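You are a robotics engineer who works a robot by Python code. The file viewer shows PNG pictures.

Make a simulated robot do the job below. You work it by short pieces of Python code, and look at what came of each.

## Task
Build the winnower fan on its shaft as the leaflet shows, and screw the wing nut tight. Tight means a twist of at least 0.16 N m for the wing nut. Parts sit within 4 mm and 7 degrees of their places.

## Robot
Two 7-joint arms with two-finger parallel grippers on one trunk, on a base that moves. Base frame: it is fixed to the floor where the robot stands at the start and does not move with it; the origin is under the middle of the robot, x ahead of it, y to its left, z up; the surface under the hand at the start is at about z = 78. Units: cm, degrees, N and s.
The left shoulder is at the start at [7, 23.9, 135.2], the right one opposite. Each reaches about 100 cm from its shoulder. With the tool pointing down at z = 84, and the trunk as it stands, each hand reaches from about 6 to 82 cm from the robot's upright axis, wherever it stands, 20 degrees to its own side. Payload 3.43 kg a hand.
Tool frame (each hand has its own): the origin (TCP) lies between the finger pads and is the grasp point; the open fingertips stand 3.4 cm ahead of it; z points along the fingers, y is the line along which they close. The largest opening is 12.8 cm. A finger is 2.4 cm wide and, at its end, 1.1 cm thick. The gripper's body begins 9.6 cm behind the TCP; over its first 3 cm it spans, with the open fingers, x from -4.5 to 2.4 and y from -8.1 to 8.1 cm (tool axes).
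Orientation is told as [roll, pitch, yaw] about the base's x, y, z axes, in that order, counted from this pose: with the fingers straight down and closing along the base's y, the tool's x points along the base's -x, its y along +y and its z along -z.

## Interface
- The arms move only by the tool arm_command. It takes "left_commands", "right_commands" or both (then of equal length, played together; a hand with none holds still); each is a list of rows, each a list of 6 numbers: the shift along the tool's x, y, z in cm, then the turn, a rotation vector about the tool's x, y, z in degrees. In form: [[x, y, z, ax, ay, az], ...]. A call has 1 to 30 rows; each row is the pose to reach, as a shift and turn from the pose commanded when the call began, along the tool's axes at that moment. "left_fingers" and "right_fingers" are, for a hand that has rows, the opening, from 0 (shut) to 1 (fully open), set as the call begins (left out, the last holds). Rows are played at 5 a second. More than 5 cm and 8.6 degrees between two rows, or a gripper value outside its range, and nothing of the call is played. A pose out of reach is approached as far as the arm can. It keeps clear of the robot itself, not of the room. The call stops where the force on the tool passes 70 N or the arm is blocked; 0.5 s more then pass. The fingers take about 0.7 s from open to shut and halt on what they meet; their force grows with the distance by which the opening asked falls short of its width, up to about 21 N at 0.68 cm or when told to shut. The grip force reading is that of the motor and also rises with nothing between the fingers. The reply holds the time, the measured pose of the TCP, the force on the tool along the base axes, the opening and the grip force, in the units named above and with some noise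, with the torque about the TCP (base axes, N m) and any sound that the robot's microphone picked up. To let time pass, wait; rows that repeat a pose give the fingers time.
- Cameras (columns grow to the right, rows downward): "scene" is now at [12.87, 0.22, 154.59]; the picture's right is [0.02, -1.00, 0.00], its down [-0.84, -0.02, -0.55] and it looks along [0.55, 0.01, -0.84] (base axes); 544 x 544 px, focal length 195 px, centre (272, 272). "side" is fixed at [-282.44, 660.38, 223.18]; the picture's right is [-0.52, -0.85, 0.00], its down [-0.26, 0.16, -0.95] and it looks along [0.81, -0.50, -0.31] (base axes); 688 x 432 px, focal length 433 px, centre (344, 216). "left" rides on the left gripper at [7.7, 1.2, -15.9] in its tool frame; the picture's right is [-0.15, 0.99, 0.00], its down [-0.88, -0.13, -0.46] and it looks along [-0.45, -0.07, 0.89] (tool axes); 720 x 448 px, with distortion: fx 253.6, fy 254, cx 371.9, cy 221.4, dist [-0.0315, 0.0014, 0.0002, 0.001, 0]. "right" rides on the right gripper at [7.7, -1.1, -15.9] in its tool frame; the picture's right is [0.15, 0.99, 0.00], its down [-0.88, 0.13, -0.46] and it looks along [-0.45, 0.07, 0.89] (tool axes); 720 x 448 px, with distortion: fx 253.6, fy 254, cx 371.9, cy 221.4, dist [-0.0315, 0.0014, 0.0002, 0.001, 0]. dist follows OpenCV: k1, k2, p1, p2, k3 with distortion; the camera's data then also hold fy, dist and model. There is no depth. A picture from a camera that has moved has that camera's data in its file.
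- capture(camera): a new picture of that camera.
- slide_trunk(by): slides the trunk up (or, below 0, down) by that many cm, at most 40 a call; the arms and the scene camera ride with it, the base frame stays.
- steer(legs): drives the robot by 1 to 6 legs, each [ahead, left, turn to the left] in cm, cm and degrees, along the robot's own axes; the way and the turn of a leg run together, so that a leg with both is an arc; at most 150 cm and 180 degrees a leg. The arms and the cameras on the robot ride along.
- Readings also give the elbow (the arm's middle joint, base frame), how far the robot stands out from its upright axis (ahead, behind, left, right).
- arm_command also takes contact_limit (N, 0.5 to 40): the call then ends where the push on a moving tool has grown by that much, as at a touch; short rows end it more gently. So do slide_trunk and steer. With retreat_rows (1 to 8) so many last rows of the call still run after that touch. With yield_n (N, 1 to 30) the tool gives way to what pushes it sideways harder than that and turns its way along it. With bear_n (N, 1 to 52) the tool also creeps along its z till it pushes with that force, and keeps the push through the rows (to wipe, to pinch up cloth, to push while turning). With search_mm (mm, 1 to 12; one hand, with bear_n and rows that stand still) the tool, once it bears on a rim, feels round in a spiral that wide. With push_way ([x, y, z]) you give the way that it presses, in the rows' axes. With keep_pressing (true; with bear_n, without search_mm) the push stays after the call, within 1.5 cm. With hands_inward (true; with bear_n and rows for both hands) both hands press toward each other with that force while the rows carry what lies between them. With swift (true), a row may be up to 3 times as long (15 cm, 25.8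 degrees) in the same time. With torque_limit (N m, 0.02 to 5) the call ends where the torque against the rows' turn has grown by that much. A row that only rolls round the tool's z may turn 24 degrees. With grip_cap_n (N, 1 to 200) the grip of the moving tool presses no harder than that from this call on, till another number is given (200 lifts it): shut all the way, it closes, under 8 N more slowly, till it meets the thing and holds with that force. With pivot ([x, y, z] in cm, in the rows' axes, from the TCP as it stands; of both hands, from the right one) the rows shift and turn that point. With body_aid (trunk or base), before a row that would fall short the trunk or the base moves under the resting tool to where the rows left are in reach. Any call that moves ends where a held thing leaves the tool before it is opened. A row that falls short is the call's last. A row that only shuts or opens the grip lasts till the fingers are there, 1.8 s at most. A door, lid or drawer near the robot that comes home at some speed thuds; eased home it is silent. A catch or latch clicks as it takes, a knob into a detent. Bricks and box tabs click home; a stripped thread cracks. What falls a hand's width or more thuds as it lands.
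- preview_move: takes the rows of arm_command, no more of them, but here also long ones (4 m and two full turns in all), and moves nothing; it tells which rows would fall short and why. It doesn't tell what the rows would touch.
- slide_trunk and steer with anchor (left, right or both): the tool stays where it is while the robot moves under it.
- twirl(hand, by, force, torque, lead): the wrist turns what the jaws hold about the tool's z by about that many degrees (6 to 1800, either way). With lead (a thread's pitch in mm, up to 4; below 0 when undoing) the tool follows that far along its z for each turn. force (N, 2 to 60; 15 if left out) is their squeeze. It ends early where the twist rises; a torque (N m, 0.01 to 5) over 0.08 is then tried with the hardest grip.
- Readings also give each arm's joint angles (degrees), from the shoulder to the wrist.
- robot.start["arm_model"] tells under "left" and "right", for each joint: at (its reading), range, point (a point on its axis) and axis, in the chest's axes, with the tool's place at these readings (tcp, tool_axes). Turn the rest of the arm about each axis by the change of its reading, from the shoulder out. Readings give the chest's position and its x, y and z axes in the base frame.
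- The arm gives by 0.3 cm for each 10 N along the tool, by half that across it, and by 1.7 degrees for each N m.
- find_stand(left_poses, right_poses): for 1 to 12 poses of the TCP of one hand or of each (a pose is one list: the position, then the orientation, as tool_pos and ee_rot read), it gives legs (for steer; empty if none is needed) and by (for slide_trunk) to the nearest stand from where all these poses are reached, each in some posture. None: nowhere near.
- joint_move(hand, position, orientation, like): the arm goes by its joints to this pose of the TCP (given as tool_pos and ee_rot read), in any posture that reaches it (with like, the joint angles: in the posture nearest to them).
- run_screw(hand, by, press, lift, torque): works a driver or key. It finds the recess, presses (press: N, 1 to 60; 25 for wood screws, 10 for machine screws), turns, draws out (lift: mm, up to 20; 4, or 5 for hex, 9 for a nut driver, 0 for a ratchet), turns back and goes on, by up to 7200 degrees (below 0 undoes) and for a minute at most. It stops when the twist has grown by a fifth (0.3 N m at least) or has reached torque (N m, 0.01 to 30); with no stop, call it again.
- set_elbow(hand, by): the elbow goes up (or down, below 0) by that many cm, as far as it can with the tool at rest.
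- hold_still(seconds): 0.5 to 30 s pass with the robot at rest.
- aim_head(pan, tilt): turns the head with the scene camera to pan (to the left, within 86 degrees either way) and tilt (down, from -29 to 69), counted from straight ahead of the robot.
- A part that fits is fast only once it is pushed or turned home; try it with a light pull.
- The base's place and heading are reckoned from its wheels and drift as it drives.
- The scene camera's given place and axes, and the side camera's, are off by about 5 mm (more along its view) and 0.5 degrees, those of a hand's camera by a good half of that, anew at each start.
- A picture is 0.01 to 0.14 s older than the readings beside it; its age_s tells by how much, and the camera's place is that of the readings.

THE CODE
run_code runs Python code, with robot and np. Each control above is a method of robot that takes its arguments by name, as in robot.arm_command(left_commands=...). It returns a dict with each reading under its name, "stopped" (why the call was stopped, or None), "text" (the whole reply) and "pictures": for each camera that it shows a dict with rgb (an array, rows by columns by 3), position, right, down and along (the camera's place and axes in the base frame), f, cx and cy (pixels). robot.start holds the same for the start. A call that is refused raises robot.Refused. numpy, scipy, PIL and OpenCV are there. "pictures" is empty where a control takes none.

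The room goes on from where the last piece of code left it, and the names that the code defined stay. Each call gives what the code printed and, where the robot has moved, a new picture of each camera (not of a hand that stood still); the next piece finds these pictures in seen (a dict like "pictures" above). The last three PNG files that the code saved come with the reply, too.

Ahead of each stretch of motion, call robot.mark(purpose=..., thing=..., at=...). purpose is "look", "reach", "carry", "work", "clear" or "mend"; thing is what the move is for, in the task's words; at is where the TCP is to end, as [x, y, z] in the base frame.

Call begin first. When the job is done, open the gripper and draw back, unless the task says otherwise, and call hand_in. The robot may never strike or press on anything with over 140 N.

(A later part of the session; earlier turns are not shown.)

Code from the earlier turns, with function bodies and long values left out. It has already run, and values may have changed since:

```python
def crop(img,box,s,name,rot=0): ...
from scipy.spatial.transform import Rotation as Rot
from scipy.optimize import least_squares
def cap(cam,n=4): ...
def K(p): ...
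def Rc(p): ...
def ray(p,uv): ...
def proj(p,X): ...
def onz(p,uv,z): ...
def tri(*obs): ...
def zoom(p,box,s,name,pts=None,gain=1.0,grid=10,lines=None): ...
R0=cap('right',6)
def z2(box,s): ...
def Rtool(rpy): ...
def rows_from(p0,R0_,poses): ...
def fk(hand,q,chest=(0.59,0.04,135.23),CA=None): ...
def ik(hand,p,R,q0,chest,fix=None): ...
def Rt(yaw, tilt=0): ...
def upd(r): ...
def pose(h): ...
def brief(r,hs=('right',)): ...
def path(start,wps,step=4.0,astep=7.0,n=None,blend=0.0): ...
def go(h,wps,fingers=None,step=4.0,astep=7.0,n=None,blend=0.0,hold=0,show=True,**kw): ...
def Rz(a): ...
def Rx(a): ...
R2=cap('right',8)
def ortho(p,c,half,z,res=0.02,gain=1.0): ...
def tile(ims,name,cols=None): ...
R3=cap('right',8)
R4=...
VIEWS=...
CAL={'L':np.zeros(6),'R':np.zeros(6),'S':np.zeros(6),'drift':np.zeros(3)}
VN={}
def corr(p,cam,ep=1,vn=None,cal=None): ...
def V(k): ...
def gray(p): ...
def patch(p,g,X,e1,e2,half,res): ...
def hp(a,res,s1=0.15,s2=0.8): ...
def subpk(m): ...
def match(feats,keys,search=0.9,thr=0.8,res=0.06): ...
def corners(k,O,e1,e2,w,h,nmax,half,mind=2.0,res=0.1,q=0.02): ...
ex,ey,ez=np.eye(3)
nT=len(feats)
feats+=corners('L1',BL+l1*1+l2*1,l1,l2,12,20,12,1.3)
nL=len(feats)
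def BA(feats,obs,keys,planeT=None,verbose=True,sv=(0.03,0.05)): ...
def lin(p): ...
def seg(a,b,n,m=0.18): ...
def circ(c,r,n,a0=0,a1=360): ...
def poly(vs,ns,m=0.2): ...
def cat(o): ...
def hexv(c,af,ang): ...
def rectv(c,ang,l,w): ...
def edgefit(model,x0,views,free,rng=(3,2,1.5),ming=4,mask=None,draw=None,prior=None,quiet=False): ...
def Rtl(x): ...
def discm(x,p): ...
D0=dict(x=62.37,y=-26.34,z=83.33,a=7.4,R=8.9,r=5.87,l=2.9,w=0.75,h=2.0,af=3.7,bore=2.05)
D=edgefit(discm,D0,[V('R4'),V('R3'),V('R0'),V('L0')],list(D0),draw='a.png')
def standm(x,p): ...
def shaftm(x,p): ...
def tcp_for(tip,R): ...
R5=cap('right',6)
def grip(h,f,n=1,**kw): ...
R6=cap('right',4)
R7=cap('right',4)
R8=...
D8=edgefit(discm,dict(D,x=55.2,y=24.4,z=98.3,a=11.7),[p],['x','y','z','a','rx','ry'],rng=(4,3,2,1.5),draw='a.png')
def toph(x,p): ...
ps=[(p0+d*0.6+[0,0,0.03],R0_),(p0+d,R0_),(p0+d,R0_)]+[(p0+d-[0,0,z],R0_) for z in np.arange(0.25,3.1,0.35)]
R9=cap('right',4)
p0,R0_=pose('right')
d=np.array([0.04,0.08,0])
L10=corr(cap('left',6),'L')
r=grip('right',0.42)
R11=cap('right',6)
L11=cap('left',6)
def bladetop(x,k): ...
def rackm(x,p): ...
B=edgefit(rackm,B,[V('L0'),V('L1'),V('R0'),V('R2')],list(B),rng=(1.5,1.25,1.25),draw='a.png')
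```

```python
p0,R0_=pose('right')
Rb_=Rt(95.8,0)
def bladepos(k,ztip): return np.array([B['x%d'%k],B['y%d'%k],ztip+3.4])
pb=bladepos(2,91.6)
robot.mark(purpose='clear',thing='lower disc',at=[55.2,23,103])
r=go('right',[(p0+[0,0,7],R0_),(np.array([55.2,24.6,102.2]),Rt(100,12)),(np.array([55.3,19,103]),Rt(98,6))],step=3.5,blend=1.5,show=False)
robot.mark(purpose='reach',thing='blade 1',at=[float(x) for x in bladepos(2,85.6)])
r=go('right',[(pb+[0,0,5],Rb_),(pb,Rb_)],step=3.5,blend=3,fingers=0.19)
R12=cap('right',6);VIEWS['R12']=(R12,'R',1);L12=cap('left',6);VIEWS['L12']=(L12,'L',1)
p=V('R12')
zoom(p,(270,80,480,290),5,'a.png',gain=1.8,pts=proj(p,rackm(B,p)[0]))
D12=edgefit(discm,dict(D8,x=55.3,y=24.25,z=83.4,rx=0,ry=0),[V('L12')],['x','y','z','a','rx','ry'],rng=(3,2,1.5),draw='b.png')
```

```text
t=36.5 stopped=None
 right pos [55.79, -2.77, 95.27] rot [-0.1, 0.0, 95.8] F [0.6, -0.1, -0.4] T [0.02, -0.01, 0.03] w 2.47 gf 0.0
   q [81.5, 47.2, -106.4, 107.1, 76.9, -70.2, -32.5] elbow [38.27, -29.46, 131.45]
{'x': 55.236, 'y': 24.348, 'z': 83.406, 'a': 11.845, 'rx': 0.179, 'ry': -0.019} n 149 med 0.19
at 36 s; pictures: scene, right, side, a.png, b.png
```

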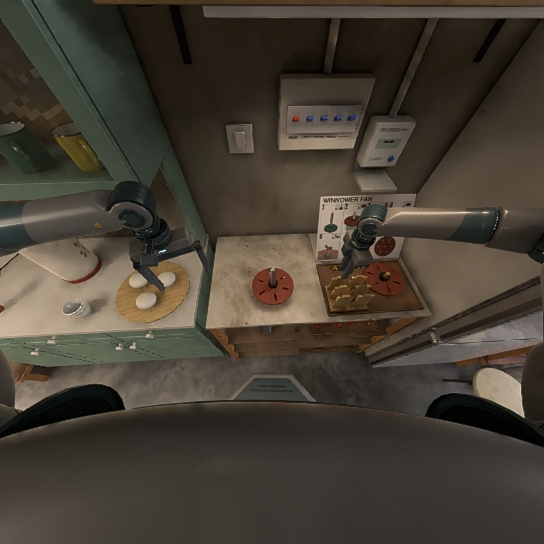

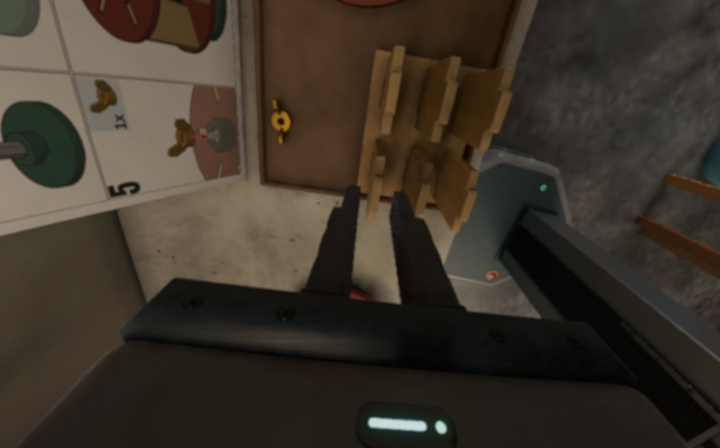

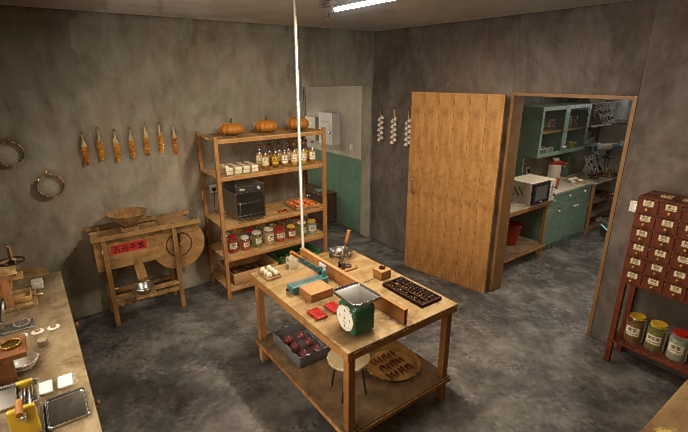

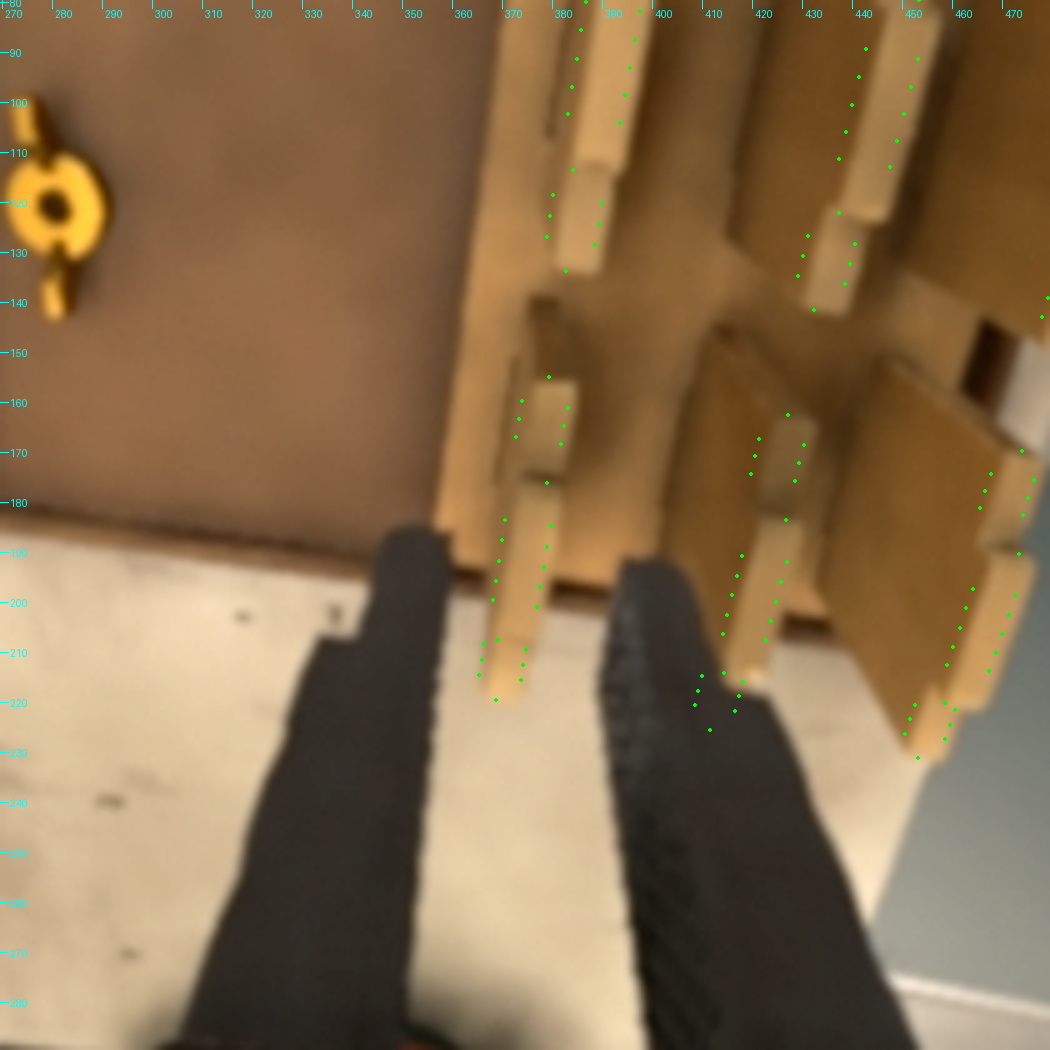

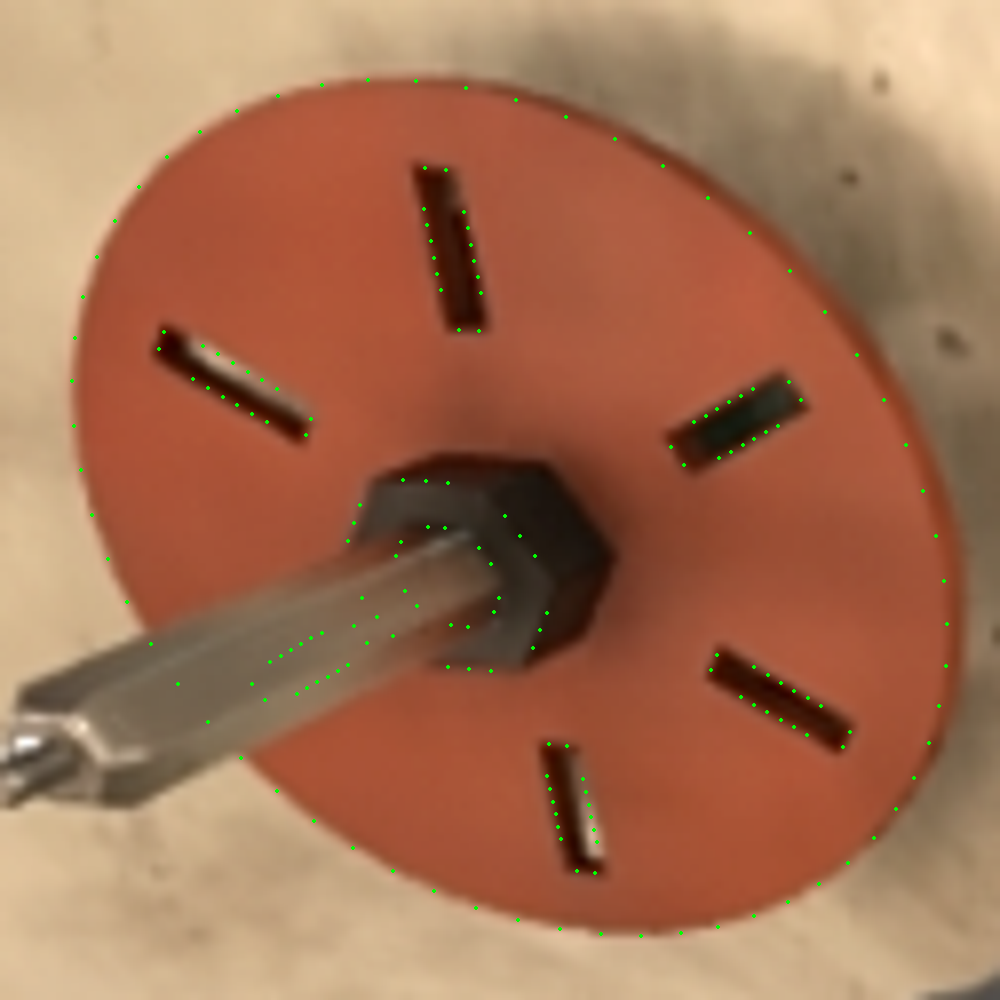

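```python
# nominal camera-in-tool transform from a picture + its readings
pt,Rt_=pose('right');CT_R=Rc(R12)@Rt_;CT_p=Rt_.T@(R12['position']-pt);print(CT_p,CT_R)
CT_p=np.array([7.7,-1.1,-15.9])*0+CT_p
def toolof(p_raw):
    R=Rc(p_raw).T@CT_R;return p_raw['position']-R@CT_p,R
p=V('R8');Xc_hub=Rc(p)@(np.array([D8['x'],D8['y'],D8['z']])+Rtl(D8)@[0,0,1.3]-p['position'])
def cam2tool(Xc,c):
    q=corr(dict(position=CT_p,right=CT_R[0],down=CT_R[1],along=CT_R[2]),'R',cal={'R':c});return q['position']+Rc(q).T@Xc
print('hub in tool',cam2tool(Xc_hub,CAL['R']))
import inspect
def BA2(feats,obs,keys,planeT,sv=(0.08,0.1)):
    ids=sorted({o[0] for o in obs});ix={j:n for n,j in enumerate(ids)}
    by={k:[o for o in obs if o[1]==k] for k in keys}
    I={k:np.array([ix[o[0]] for o in by[k]],int) for k in keys};U={k:np.array([o[2] for o in by[k]]).reshape(-1,2) for k in keys}
    x0=np.r_[CAL['L'],CAL['R'],CAL['S'],CAL['drift'],np.concatenate([VN.get(k,np.zeros(6)) for k in keys]),np.concatenate([feats[j][0] for j in ids])]
    nk=len(keys);o0=21+6*nk;tb=[ix[j] for j in ids if j in planeT]
    def un(x): return {'L':x[0:6],'R':x[6:12],'S':x[12:18],'drift':x[18:21]},x[21:o0].reshape(-1,6),x[o0:].reshape(-1,3)
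    def res(x,det=False):
        cal,vn,X=un(x);r=[];d={}
        for n,k in enumerate(keys):
            if len(I[k])==0: continue
            p,c,e=VIEWS[k];e_=proj(corr(p,c,e,vn[n],cal),X[I[k]])-U[k];r.append(e_.ravel()/0.2);d[k]=e_
        if det: return d
        r+=[cal['L']/.3,cal['R']/.3,cal['S']/.55,cal['drift']/.5,(vn/([sv[0]]*3+[sv[1]]*3)).ravel(),(X[tb,2]-X[tb,2].mean())/0.03,[cam2tool(Xc_hub,cal['R'])[1]/0.02]]
        return np.concatenate(r)
    s=least_squares(res,x0,loss='soft_l1',f_scale=2,max_nfev=20)
    cal,vn,X=un(s.x);CAL.update({k:v.copy() for k,v in cal.items()})
    for n,k in enumerate(keys): VN[k]=vn[n].copy()
    for j in ids: feats[j]=(X[ix[j]].copy(),)+feats[j][1:]
    for k in CAL: print(k,CAL[k])
    for k,e in res(s.x,True).items(): print(k,len(e),round(float(np.median(np.linalg.norm(e,axis=1))),2),VN[k])
    print('table z',X[tb,2].mean(),len(tb))
keys=['L0','L1','L2','R0','R2','R3','R4','S0','S2','R5','R7','R8','R11','R12','L8','L12']
f2=corners('R11',np.array([42,6,78.54]),ex,ey,42,42,45,1.0,q=0.003,mind=1.5);f2=[f for f in f2 if np.hypot(*(f[0][:2]-[55,24]))>12]
feats=feats[:nL]+f2;PT=set(range(nT))|set(range(nL,len(feats)))
obs=match(feats,keys,0.6,0.75);print(len(obs))
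BA2(feats,obs,keys,PT)
print('hub in tool',cam2tool(Xc_hub,CAL['R']))
```

```text
[  7.8   -1.18 -16.03] [[ 0.15  0.99  0.  ]
 [-0.88  0.13 -0.46]
 [-0.45  0.07  0.89]]
hub in tool [-0.1   0.05  2.72]
516
L [-0.    0.2   0.02  0.25 -0.16 -0.06]
R [-0.16 -0.24  0.24  0.11 -0.05  0.11]
S [-0.27 -0.35  0.62 -0.26 -0.33  0.24]
drift [0.12 0.3  0.12]
L0 65 0.07 [-0.03 -0.02  0.05  0.03 -0.03  0.02]
L1 59 0.1 [-0.01 -0.01 -0.01  0.02 -0.04  0.05]
L2 23 0.08 [ 0.12  0.05 -0.02 -0.05 -0.02 -0.08]
R0 41 0.16 [ 0.03  0.05 -0.02  0.01 -0.   -0.04]
R2 38 0.12 [ 0.02  0.03 -0.01  0.04  0.   -0.  ]
R3 34 0.09 [ 0.01  0.   -0.1   0.07 -0.04 -0.  ]
R4 20 0.06 [ 0.08  0.09  0.06 -0.   -0.13  0.05]
S0 69 0.16 [-0.02 -0.   -0.03 -0.01 -0.01 -0.05]
S2 55 0.13 [ 0.01 -0.    0.04  0.    0.    0.05]
R5 11 0.18 [-0.02 -0.06 -0.04 -0.03  0.12  0.05]
R7 17 0.12 [-0.07 -0.07  0.01  0.06  0.09 -0.04]
R8 15 0.08 [ 0.03 -0.   -0.03 -0.   -0.01 -0.07]
R11 19 0.06 [ 0.03 -0.09  0.05 -0.01 -0.06 -0.04]
R12 13 0.08 [-0.01  0.04  0.11 -0.11 -0.05  0.11]
L8 16 0.07 [-0.02 -0.01 -0.01  0.    0.03 -0.03]
L12 21 0.05 [-0.04  0.    0.    0.03  0.04  0.03]
table z 78.31226993761508 33
hub in tool [0.02 0.01 2.9 ]
at 36 s; pictures: none, as the robot has not moved
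```

```python
pairs=[(R0,[48.67,-19.17,114.55],[0,0,-0.1]),(R2,[48.85,4.65,114.6],[0,.1,.3]),(R3,[54.86,-10.52,105.54],[-4.7,10.2,47.9]),(R4,[61.92,-25.55,93.16],[.1,19.8,97.5]),(R5,[62.27,-25.6,87.24],[.1,19.8,97.6]),(R6,[62.28,-25.61,87.24],[.2,19.9,97.6]),(R7,[62.12,-25.17,91.34],[.1,19.7,97.6]),(R8,[55.25,25.12,102.31],[-.2,20.2,101.8]),(R11,[55.12,25.19,87.59],[-.1,20.2,101.8]),(R12,[55.79,-2.77,95.27],[-.1,0,95.8])]
cs=[];rs=[]
for p,t,e in pairs:
    Rr=Rtool(e);cs.append(Rr.T@(p['position']-t));rs.append(Rc(p)@Rr);print(cs[-1],Rot.from_matrix(rs[-1]@rs[0].T).as_rotvec(degrees=True))
CT_p=np.median(cs,0);CT_R=Rot.from_matrix(rs).mean().as_matrix();print(CT_p)
BA2(feats,obs,keys,PT)
D=edgefit(discm,D,[V('R4'),V('R3'),V('R0'),V('L0'),V('R5')],list(D0),rng=(3,2,1.5))
B=edgefit(rackm,B,[V('L0'),V('L1'),V('R0'),V('R2'),V('R12')],list(B),rng=(2,1.5,1.25))
DL=edgefit(discm,dict(D,x=55.3,y=24.25,z=83.3,a=11.9),[V('L12'),V('R11')],['x','y','z','a'],rng=(3,2,1.5))
p=corr(R12,'R');pt,Rt_=toolof(R12);print('tool by picture',pt)
b=edgefit(lambda x,p:bladetop(x,2),B,[p],['x2','y2'],rng=(3,2,1.5),draw='a.png')
```

```text
[  7.71  -1.07 -15.9 ] [0. 0. 0.]
[  7.67  -1.14 -15.91] [-0.04  0.03 -0.01]
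[  7.58  -1.25 -15.69] [ 0.08 -0.12 -0.05]
[  7.81  -1.14 -15.86] [0.2  0.15 0.05]
[  7.59  -1.05 -15.86] [ 0.06  0.11 -0.02]
[  7.58  -1.11 -15.84] [ 0.08 -0.02 -0.02]
[  7.75  -1.17 -15.84] [-0.05  0.07 -0.04]
[  7.69  -1.18 -15.77] [ 0.09  0.09 -0.01]
[  7.57  -1.23 -15.86] [ 0.07  0.04 -0.06]
[  7.8   -1.18 -16.03] [ 0.09  0.1  -0.02]
[  7.68  -1.16 -15.86]
L [-0.01  0.17  0.13  0.25 -0.16 -0.07]
R [-0.19 -0.29  0.35  0.11 -0.05  0.11]
S [-0.25 -0.3   0.71 -0.26 -0.33  0.24]
drift [0.13 0.29 0.13]
L0 65 0.06 [-0.03 -0.02  0.05  0.03 -0.03  0.02]
L1 59 0.1 [-0.01 -0.02 -0.01  0.01 -0.04  0.04]
L2 23 0.08 [ 0.12  0.05 -0.02 -0.05 -0.02 -0.08]
R0 41 0.16 [ 0.04  0.05 -0.02  0.01 -0.   -0.04]
R2 38 0.12 [ 0.02  0.04 -0.01  0.04 -0.   -0.  ]
R3 34 0.09 [ 0.01  0.01 -0.1   0.07 -0.04  0.  ]
R4 20 0.06 [ 0.08  0.08  0.07 -0.01 -0.13  0.05]
S0 69 0.16 [-0.02 -0.   -0.03 -0.01 -0.02 -0.05]
S2 55 0.13 [ 0.01 -0.    0.04  0.    0.01  0.06]
R5 11 0.18 [-0.01 -0.06 -0.04 -0.04  0.12  0.05]
R7 17 0.12 [-0.07 -0.08  0.02  0.06  0.09 -0.04]
R8 15 0.08 [ 0.03  0.01 -0.03  0.   -0.01 -0.07]
R11 19 0.06 [ 0.04 -0.08  0.05 -0.01 -0.06 -0.04]
R12 13 0.08 [ 0.    0.02  0.09 -0.12 -0.05  0.1 ]
L8 16 0.07 [-0.02 -0.01 -0.01  0.    0.03 -0.03]
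L12 21 0.05 [-0.04  0.    0.    0.03  0.04  0.03]
table z 78.17703309154278 33
{'x': 62.426, 'y': -26.49, 'z': 82.935, 'a': 7.158, 'R': 8.966, 'r': 5.894, 'l': 3.036, 'w': 0.815, 'h': 2.212, 'af': 3.798, 'bore': 1.988} n 834 med 0.17
{'z': 90.086, 'a': 5.63, 'tw': 2.822, 't': 0.801, 'W': 6.199, 'th': 0.878, 'x0': 47.422, 'y0': -3.595, 'x1': 51.586, 'y1': -3.215, 'x2': 55.737, 'y2': -2.763, 'x3': 48.214, 'y3': -11.525, 'x4': 52.371, 'y4': -11.113, 'x5': 56.526, 'y5': -10.736} n 708 med 0.19
{'x': 55.319, 'y': 24.269, 'z': 83.115, 'a': 11.768} n 283 med 0.22
tool by picture [55.83 -2.87 95.44]
{'x2': 55.729, 'y2': -2.883} n 22 med 0.21
at 36 s; pictures: a.png
```

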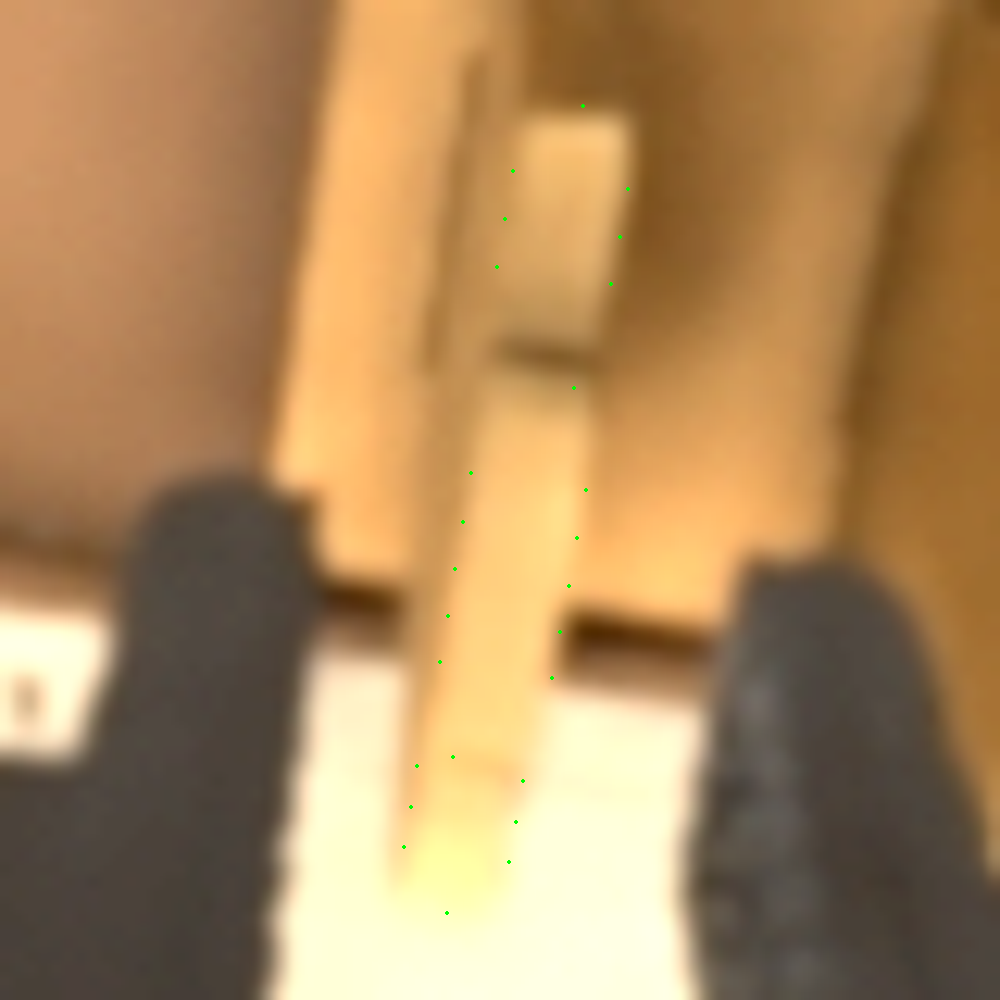

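```python
def rel(h,d,dR=np.eye(3)):
    p0,R0_=pose(h);return (p0+np.array(d,float),dR@R0_)
pt,_=toolof(R12)
d=np.array([55.73,-2.82,88.8])-pt
robot.mark(purpose='reach',thing='blade 1',at=[55.73,-2.82,88.8])
r=go('right',[rel('right',d)],step=1.6,contact_limit=6)
Ra_=cap('right',4)
if r['stopped'] is None:
    r=grip('right',0.0)
    Rb1=cap('right',4)
    zoom(corr(Ra_,'R'),(300,90,460,300),5,'a.png',gain=2);zoom(corr(Rb1,'R'),(300,90,460,300),5,'b.png',gain=2)
```

```text
t=39.6 stopped=None
 right pos [55.51, -2.77, 88.43] rot [-0.1, 0.0, 95.8] F [-1.4, -0.3, 0.5] T [0.0, -0.01, -0.01] w 2.47 gf 0.0
   q [76.0, 44.7, -108.9, 102.1, 72.5, -64.4, -32.5] elbow [38.65, -28.02, 127.15]
t=40.2 stopped=None
 right pos [55.54, -2.76, 88.44] rot [-0.2, 0.0, 95.8] F [0.8, 0.6, -0.2] T [0.02, -0.01, 0.0] w 0.76 gf 21.2
   q [76.0, 44.7, -108.9, 102.1, 72.4, -64.4, -32.5] elbow [38.65, -28.02, 127.15]
at 40 s; pictures: scene, right, side, a.png, b.png
```

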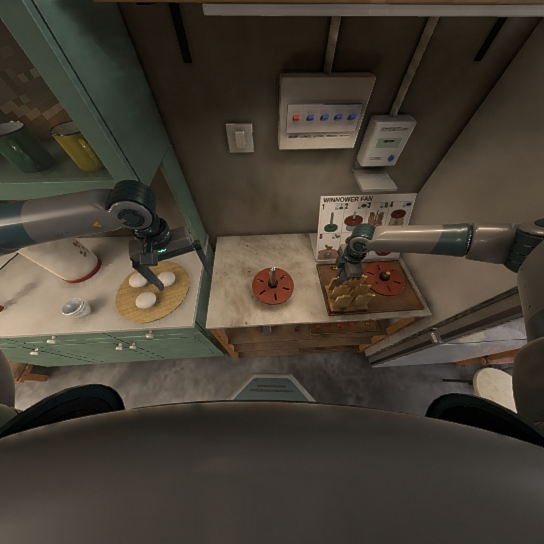

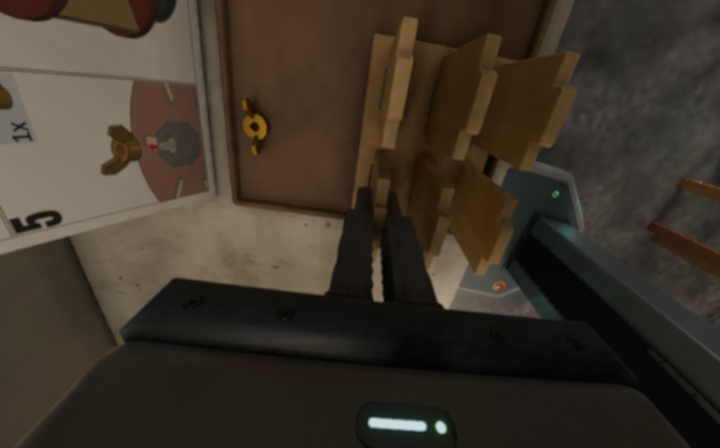

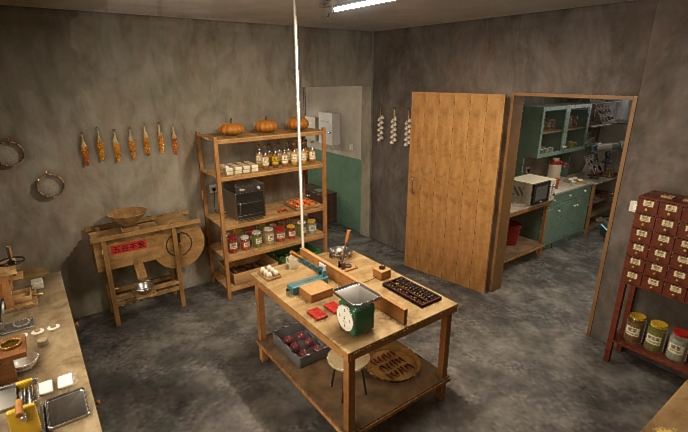

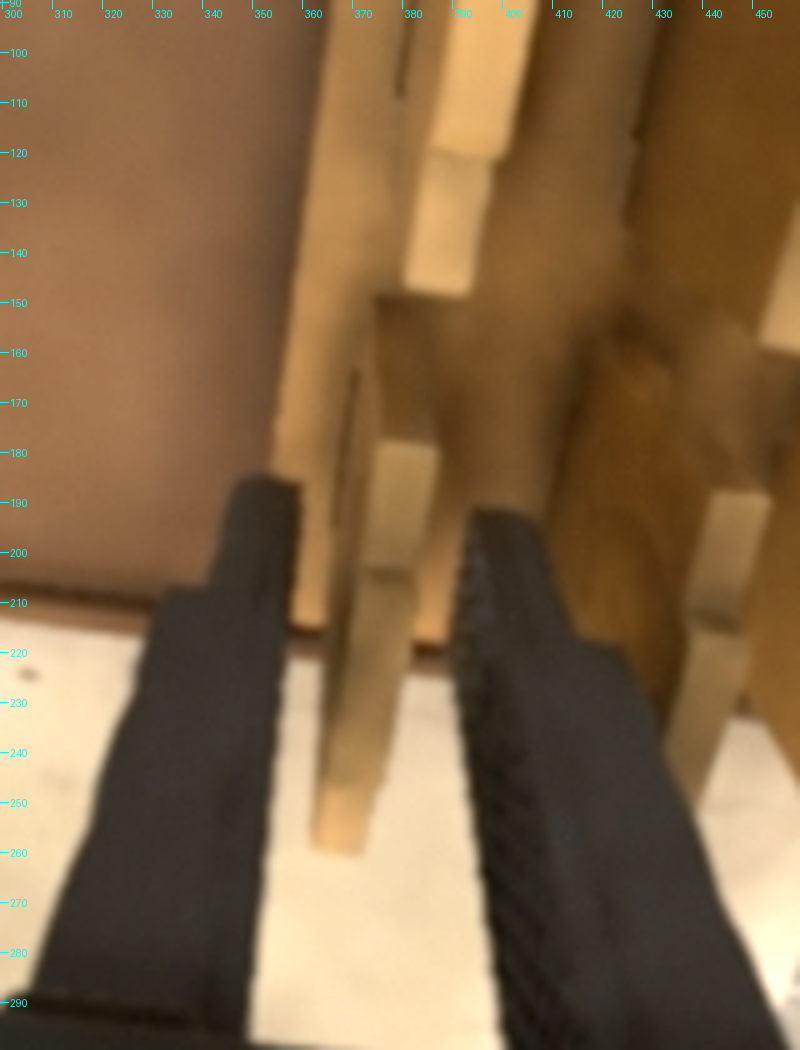

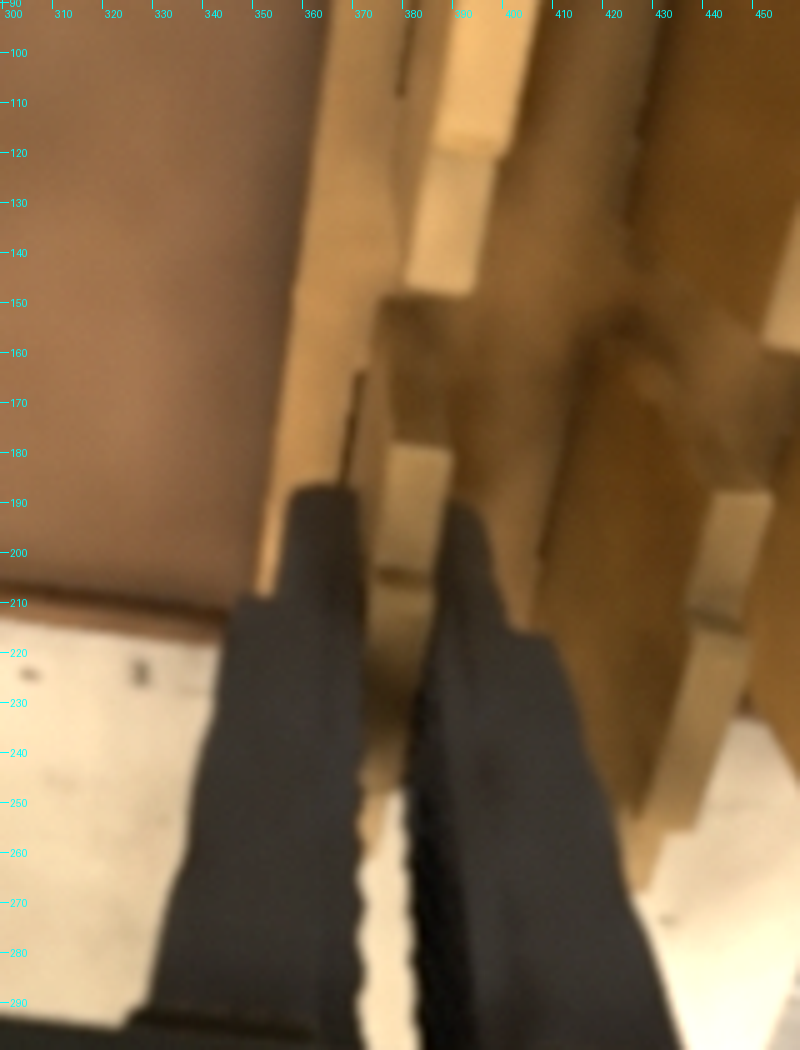

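```python
B['L']=9.0
def box(c,R,h): return (np.array(c,float),np.array(R,float),np.array(h,float))
def bladeR(x): return Rz(x['a'])@Rot.from_rotvec(np.radians([x.get('rx',0),x.get('ry',0),0])).as_matrix()
def bladeboxes(x):   # origin: middle of the lower shoulder line, local x along the width
    R=bladeR(x);c=np.array([x['x'],x['y'],x['z']]);m=c+R@[0,0,x['L']/2]
    return [box(m,R,[x['W']/2,x['t']/2,x['L']/2]),box(m,R,[x['tw']/2,x['t']/2,x['L']/2+x['th']])]
def handboxes(p,R,w):
    o=[box(p+R@[-1,0,-13],R,[3.6,8.2,3.6]),box(p+R@[0,0,-22],R,[5,5,6]),box(p+R@[5.5,0,-18.5],R,[1.5,3,1.5])]
    for s in(1,-1): o+=[box(p+R@[0,s*(w/2+.58),1],R,[1.3,.62,2.5]),box(p+R@[0,s*(w/2+1.15),-4.6],R,[1.45,1.2,5.2])]
    return o
def visible(X,cam,boxes,eps=0.06):
    ok=np.ones(len(X),bool)
    for c,R,h in boxes:
        o=(cam-c)@R;d=(X-cam)@R;h=h-eps
        with np.errstate(divide='ignore',invalid='ignore'):
            t1=(-h-o)/d;t2=(h-o)/d
        tn=np.minimum(t1,t2).max(1);tf=np.maximum(t1,t2).min(1)
        ok&=~((tn<tf)&(tn<1)&(tn>0))
    return ok
def bdist(X,b):
    c,R,h=b;return np.linalg.norm(np.maximum(abs((X-c)@R)-h,0),axis=1)
def bpts(b,s=0.6):
    c,R,h=b;g=[np.linspace(-a,a,max(2,int(2*a/s)+1)) for a in h];return np.stack(np.meshgrid(*g),-1).reshape(-1,3)@R.T+c
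BD=dict(W=6.2,t=0.8,tw=2.9,th=0.88,L=9.0)
CEN=np.array([55.31,24.27,83.12]);A0=11.8;RS=5.89
def slot(k): return CEN+Rz(A0+60*k)@[RS,0,0]
rack={k:dict(BD,x=B['x%d'%k],y=B['y%d'%k],z=B['z']-0.88-9.0,a=95.7) for k in range(6)}
placed={}
def shaftbox(): return box(CEN+[0,0,6.6],Rz(A0),[1.0,1.12,6.8])
def obstacles(): return [shaftbox()]+[b for v in list(rack.values())+list(placed.values()) for b in bladeboxes(v)]
def clearance(ps,held,w):
    ob=obstacles();out=[]
    for p,R in ps:
        bs=handboxes(p,R,w)[:1]+handboxes(p,R,w)[3:]
        if held: bs+=[box(p+R@[0,0,held-4.5],R,[3.1,.4,4.5]),box(p+R@[0,0,held-4.5],R,[1.45,.4,5.4])]
        X=np.vstack([bpts(b) for b in bs]);out.append(min(bdist(X,b).min() for b in ob))
    return np.round(out,1)
cur=rack.pop(2)
p0,R0_=pose('right');HELD=p0[2]-cur['z'];print('held',HELD)
s=slot(1);Rs=Rt(A0+60,0)
wps=[(p0+[0,0,3.5],R0_),(np.array([58,7,98.]),Rt(92)),(np.array([60.3,20,100]),Rt(82)),(np.array([60.2,29.5,100]),Rt(74)),(np.array([s[0],s[1],99.5]),Rs),(np.array([s[0],s[1],95]),Rs)]
ps=path((p0,R0_),wps,3.2,7,None,1.8);print(len(ps),clearance(ps,HELD,0.8))
if clearance(ps,HELD,0.8).min()>=0.9:
    robot.mark(purpose='carry',thing='blade 1',at=[float(s[0]),float(s[1]),91.3])
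    r=go('right',wps,step=3.2,blend=1.8)
    Rh=cap('right',6);Lh=cap('left',6)
    zoom(Rh,(250,70,500,320),4,'a.png',gain=2);zoom(Lh,(110,90,290,270),6,'b.png',gain=1.4)
```

```text
held 8.233699938636306
17 [0.8 1.3 2.8 4.3 5.7 7.3 9.6 7.7 5.3 3.8 2.4 2.  2.6 1.9 1.3 1.3 1.3]
at 40 s; pictures: none, as the robot has not moved
```

```python
robot.mark(purpose='carry',thing='blade 1',at=[float(s[0]),float(s[1]),91.3])
r=go('right',wps,step=3.2,blend=1.8)
Rh=cap('right',6);Lh=cap('left',6)
zoom(Rh,(250,70,500,320),4,'a.png',gain=2);zoom(Lh,(110,90,290,270),6,'b.png',gain=1.4)
```

```text
t=44.3 stopped=None
 right pos [57.02, 29.72, 95.17] rot [0.2, -0.2, 71.9] F [-0.6, -1.2, 0.1] T [0.01, -0.03, 0.01] w 0.75 gf 20.8
   q [78.7, 7.2, -102.2, 86.8, 79.2, -75.6, 10.5] elbow [49.23, -2.26, 127.38]
at 44 s; pictures: scene, right, side, a.png, b.png
```

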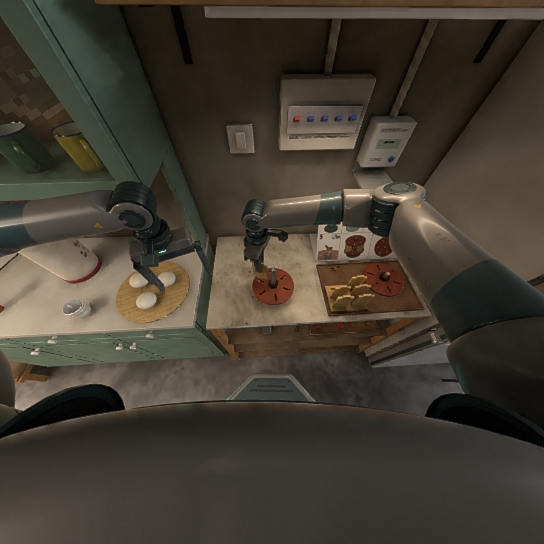

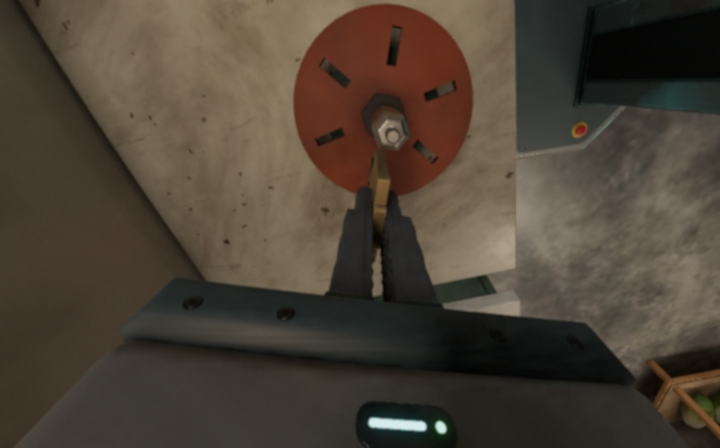

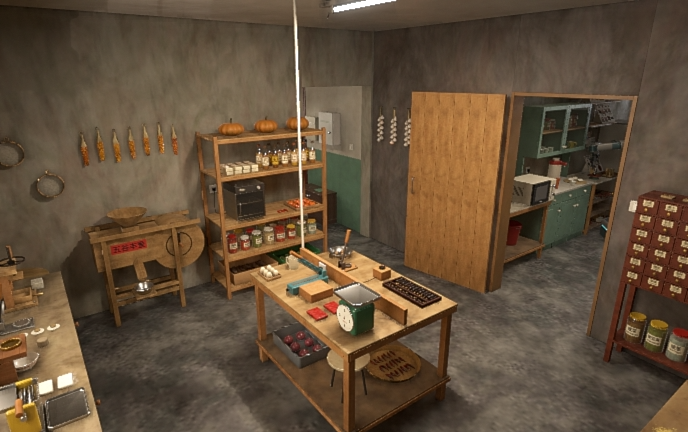

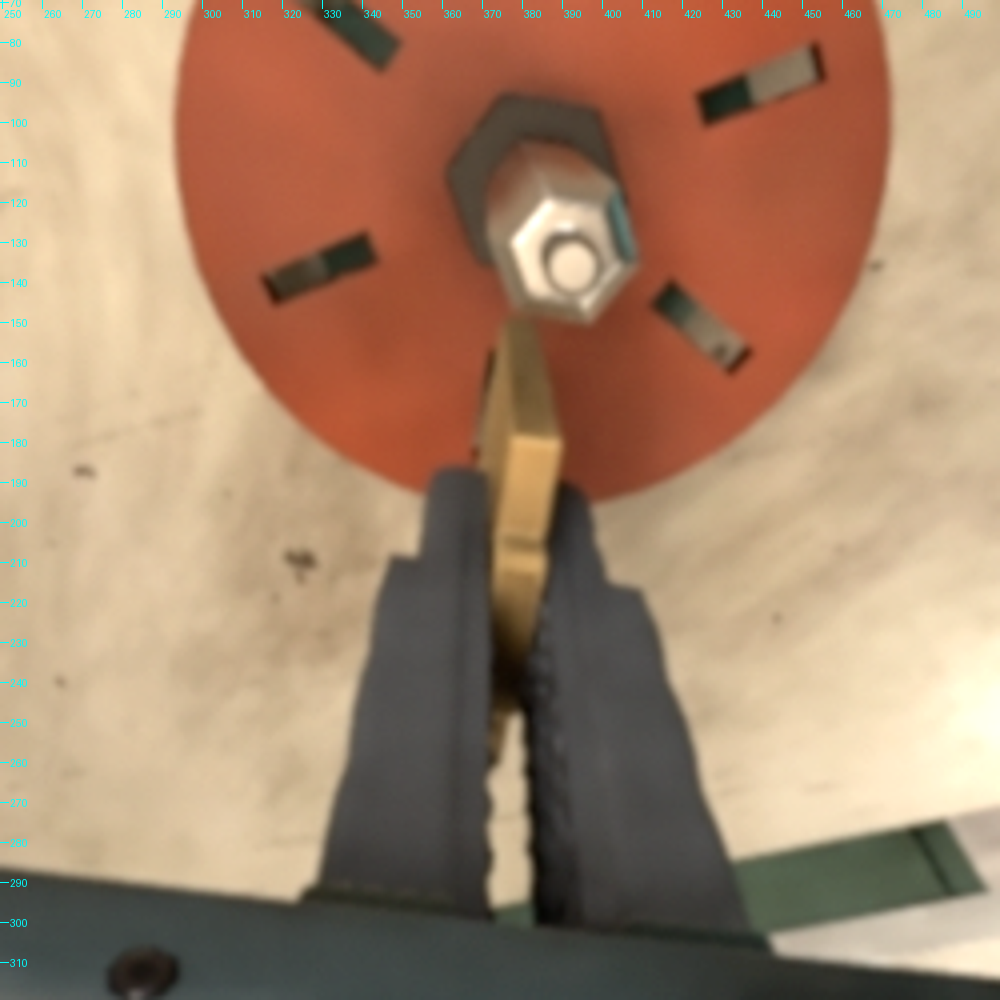

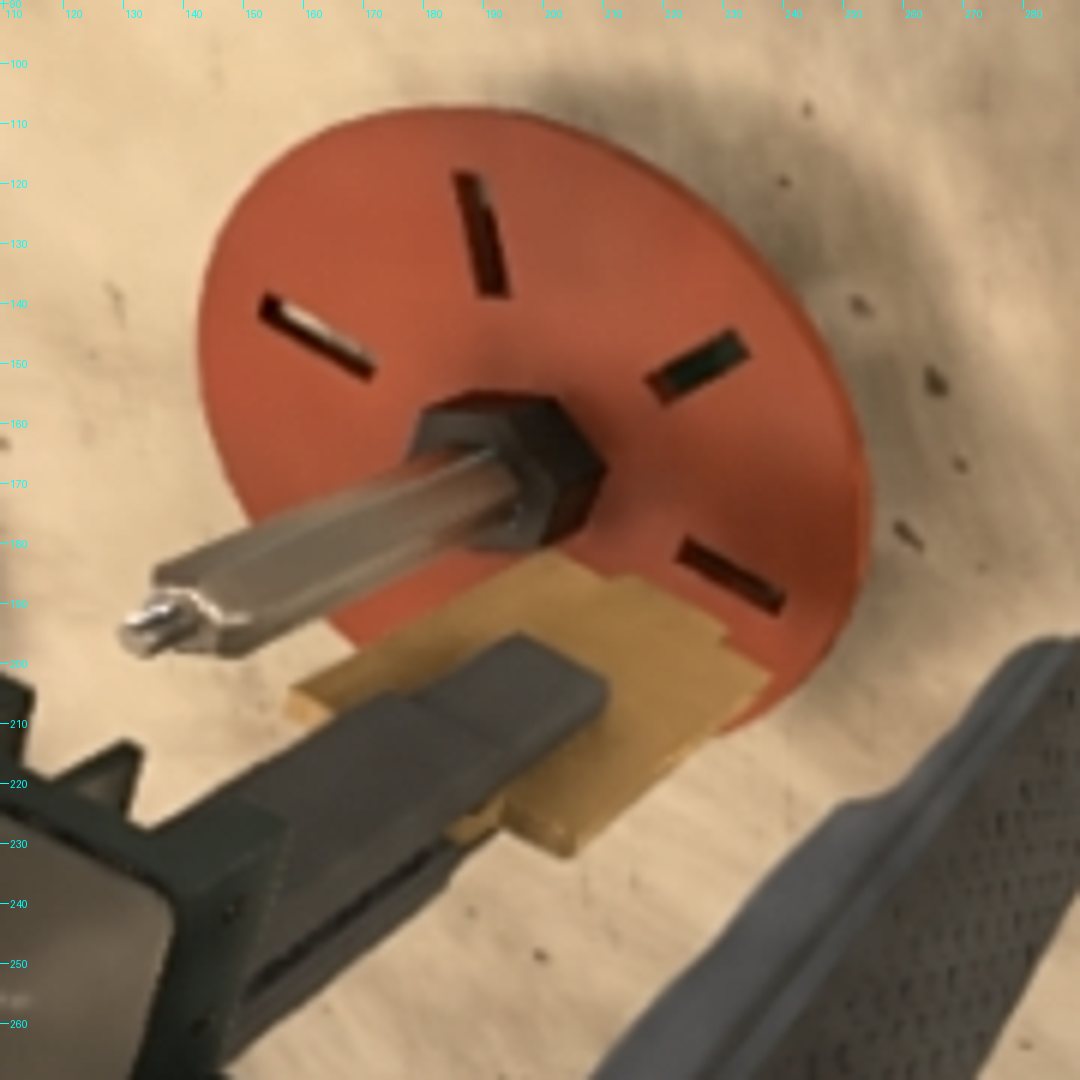

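```python
def bladeedges(x):
    W,tw,th,L,t=x['W']/2,x['tw']/2,x['th'],x['L'],x['t']/2
    pr=[(W,0),(W,L),(tw,L),(tw,L+th),(-tw,L+th),(-tw,L),(-W,L),(-W,0),(-tw,0),(-tw,-th),(tw,-th),(tw,0)]
    ns=[14,3,1,5,1,3,14,3,1,5,1,3];o=[]
    for i in range(12):
        a,b=pr[i],pr[(i+1)%12]
        for s in(1,-1): o.append(seg([a[0],s*t,a[1]],[b[0],s*t,b[1]],ns[i],0.5 if ns[i]==1 else (0.08 if ns[i]>10 else 0.22)))
        o.append(seg([a[0],-t,a[1]],[a[0],t,a[1]],3,0.33))
    eid=np.concatenate([[i]*len(a) for i,(a,b) in enumerate(o)])
    X,T=cat(o);R=bladeR(x);return X@R.T+[x['x'],x['y'],x['z']],T@R.T,eid
def blademask(x,p,occ):
    X,T,eid=bladeedges(x);cam=p['position'];bb=bladeboxes(x)
    v=visible(X,cam,bb,0.02)&visible(X,cam,occ,-0.08)
    uv=proj(p,X);d=proj(p,X+.05*T)-uv;d/=np.linalg.norm(d,axis=1)[:,None];n=np.c_[-d[:,1],d[:,0]]
    # silhouette test
    sil=np.zeros(len(X),bool)
    for s in(1,-1): sil|=visible(cam+200*ray(p,uv+s*0.7*n),cam,bb,0)
    keep=v.copy()
    for i in np.where(v&~sil)[0]:
        j=v&(eid!=eid[i])&(abs(d@d[i])>0.9)
        if j.any():
            dd=uv[j]-uv[i]
            if ((abs(dd@n[i])<3.2)&(abs(dd@d[i])<5)).any(): keep[i]=False
    return keep
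def occl(w=0.8,Rp=None,Lp=None):
    o=obstacles()+[box(CEN+[0,0,1.1],Rz(A0),[1.9,1.9,1.1])]
    if Rp is not None: o+=handboxes(*toolof(Rp),w)[:2]+handboxes(*toolof(Rp),w)[3:]
    return o
def locate(praw,cam,extra=(),w=0.8,Rp=None,z=True,draw=None,quiet=False):
    """camera corrected so that the lower disc lies at CEN, A0"""
    p=corr(praw,cam);oc=[b for b in occl(w,Rp)[:] ]+list(extra)
    oc=[b for b in oc if not np.allclose(b[2],[1.9,1.9,1.1])]
    def m(x,q):
        o=[circ((0,0,0),D['R'],90)]
        for k in range(6):
            a=x['a']+60*k;o.append(poly(rectv(Rz(a)@[D['r'],0,0],a,3.06,0.86),[6,2],0.25))
        X,T=cat(o);return X+[x['x'],x['y'],x['z']],T
    def mk(q,X,uv):
        v=visible(X+[0,0,.03],q['position'],oc+[box(CEN+[0,0,1.1],Rz(A0),[2,2.1,1.1])],-0.15)
        # only the far rim shows the top edge cleanly; the slots' far ends show their walls
        rim=np.arange(len(X))<90;out=(X[:,:2]-CEN[:2]);tow=(q['position'][:2]-X[:,:2])
        v&=~(rim&((out*tow).sum(1)>0))
        return v
    x=edgefit(m,dict(x=CEN[0],y=CEN[1],z=CEN[2],a=A0),[p],['x','y','z','a'] if z else ['x','y'],rng=(5,3,2,1.5,1.5),mask=mk,draw=draw,prior={'z':(CEN[2],0.1),'a':(A0,0.3)} if z else None,quiet=quiet)
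    Z=Rz(A0-x['a']);c=np.array([x['x'],x['y'],x['z']])
    q=dict(p);q['position']=Z@(p['position']-c)+CEN;q['right'],q['down'],q['along']=Rc(p)@Z.T;q['shift']=CEN-c;q['Z']=Z;q['c']=c
    return q
def heldblade(Rp,held,dx=0):
    pt,R=toolof(Rp);c=pt+R@[dx,0,held];M=R@np.diag([-1.,1,-1]);a=np.degrees(np.arctan2(M[1,0],M[0,0]));rv=Rot.from_matrix(Rz(a).T@M).as_rotvec(degrees=True)
    return dict(BD,x=c[0],y=c[1],z=c[2],a=a,rx=rv[0],ry=rv[1])
def fitblade(Rp,Lp,held,free=('x','y','z','a','rx','ry'),draw='a.png',useL=True):
    x=heldblade(Rp,held)
    pr=locate(Rp,'R',bladeboxes(x),Rp=Rp)
    c=pr['Z']@(np.array([x['x'],x['y'],x['z']])-pr['c'])+CEN;x.update(x=c[0],y=c[1],z=c[2],a=x['a']+np.degrees(np.arctan2(pr['Z'][1,0],pr['Z'][0,0])))
    x0=dict(x);views=[pr]
    if useL: views.append(locate(Lp,'L',bladeboxes(x),Rp=Rp,z=False))
    oc=occl(0.8,Rp);oc=[(c_+ (pr['shift'] if i>=len(oc)-6 else 0),R_,h_) for i,(c_,R_,h_) in enumerate(oc)]
    M={id(p):blademask(x,p,oc) for p in views}
    print('predicted',{k:round(x[k],2) for k in('x','y','z','a','rx','ry')})
    pri={'a':(x0['a'],0.4),'rx':(x0['rx'],0.25),'ry':(x0['ry'],0.5),'z':(x0['z'],0.15)}
    x=edgefit(lambda x,p:tuple(a[M[id(p)]] for a in bladeedges(x)[:2]),x,views,list(free),rng=(2.5,2,1.5,1.25),draw=draw,prior=pri,ming=3)
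    return x,x0,views
def tabofs(x,k):
    tb=np.array([x['x'],x['y'],x['z']])+bladeR(x)@[0,0,-x['th']];d=slot(k)-tb
    print('tab->slot',d,'radial/tangential',Rz(A0+60*k).T@d,'angle',round((A0+60*k-x['a']+90)%180-90,2));return d
x,x0,vs=fitblade(Rh,Lh,HELD,('x','y','z','a','rx','ry','W','L','tw','th'))
d=tabofs(x,1)
```

```text
{'x': 55.204, 'y': 24.382, 'z': 83.029, 'a': 11.746} n 159 med 0.13
{'x': 55.413, 'y': 24.412} n 86 med 0.09
predicted {'x': np.float64(57.14), 'y': np.float64(29.82), 'z': np.float64(87.02), 'a': np.float64(71.86), 'rx': np.float64(0.19), 'ry': np.float64(-0.38)}
{'x': 57.077, 'y': 29.745, 'z': 86.915, 'a': 71.778, 'rx': 0.103, 'ry': -0.022, 'W': 6.078, 'L': 9.014, 'tw': 2.643, 'th': 0.828} n 84 med 0.13
tab->slot [ 0.07  0.12 -2.97] radial/tangential [ 0.14 -0.03 -2.97] angle 0.02
at 44 s; pictures: a.png
```

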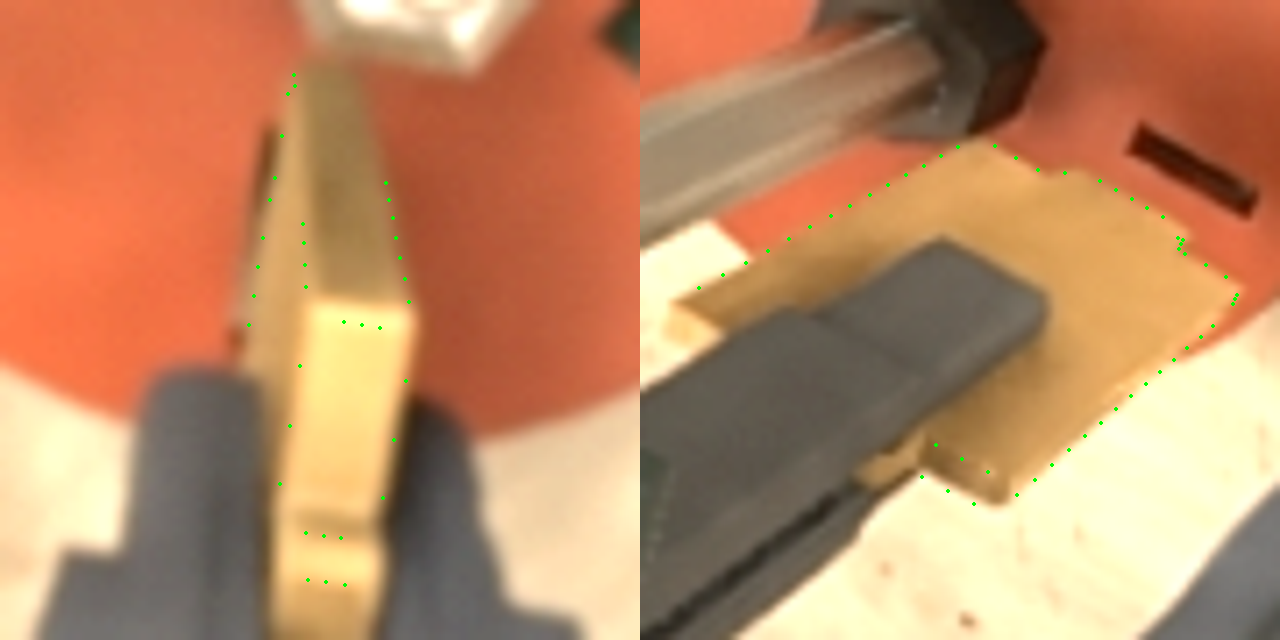

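```python
BD.update(W=6.15,L=8.8,tw=2.75,th=0.85)
x,x0,vs=fitblade(Rh,Lh,HELD,('x','y','z','a','rx','ry','W','L','tw','th'))
d=tabofs(x,1)
if np.hypot(d[0],d[1])<0.4:
    r=go('right',[rel('right',[d[0],d[1],d[2]+0.5])],step=0.8)
    Rh=cap('right',6);Lh=cap('left',6)
    BD.update({k:float(x[k]) for k in('W','L','tw','th')})
    x,x0,vs=fitblade(Rh,Lh,HELD,draw='b.png');d=tabofs(x,1)
```

```text
{'x': 55.204, 'y': 24.382, 'z': 83.029, 'a': 11.746} n 159 med 0.13
{'x': 55.413, 'y': 24.412} n 86 med 0.09
predicted {'x': np.float64(57.14), 'y': np.float64(29.82), 'z': np.float64(87.02), 'a': np.float64(71.86), 'rx': np.float64(0.19), 'ry': np.float64(-0.38)}
{'x': 57.077, 'y': 29.745, 'z': 86.914, 'a': 71.819, 'rx': 0.101, 'ry': -0.02, 'W': 6.079, 'L': 9.018, 'tw': 2.645, 'th': 0.827} n 82 med 0.13
tab->slot [ 0.07  0.12 -2.97] radial/tangential [ 0.14 -0.03 -2.97] angle -0.02
t=46.0 stopped=None
 right pos [57.23, 29.93, 92.61] rot [0.2, -0.2, 71.9] F [0.2, -0.9, -1.8] T [0.0, -0.02, -0.02] w 0.75 gf 21.0
   q [76.5, 6.5, -102.9, 84.3, 77.6, -74.2, 9.4] elbow [48.67, -1.79, 126.12]
{'x': 55.193, 'y': 24.291, 'z': 82.982, 'a': 11.902} n 139 med 0.12
{'x': 55.415, 'y': 24.416} n 70 med 0.11
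predicted {'x': np.float64(57.32), 'y': np.float64(29.94), 'z': np.float64(84.5), 'a': np.float64(71.79), 'rx': np.float64(0.15), 'ry': np.float64(-0.21)}
{'x': 57.254, 'y': 29.842, 'z': 84.367, 'a': 71.715, 'rx': -0.013, 'ry': 0.234} n 72 med 0.22
tab->slot [-0.1   0.03 -0.42] radial/tangential [-0.01  0.11 -0.42] angle 0.09
at 46 s; pictures: scene, right, side, a.png, b.png
```

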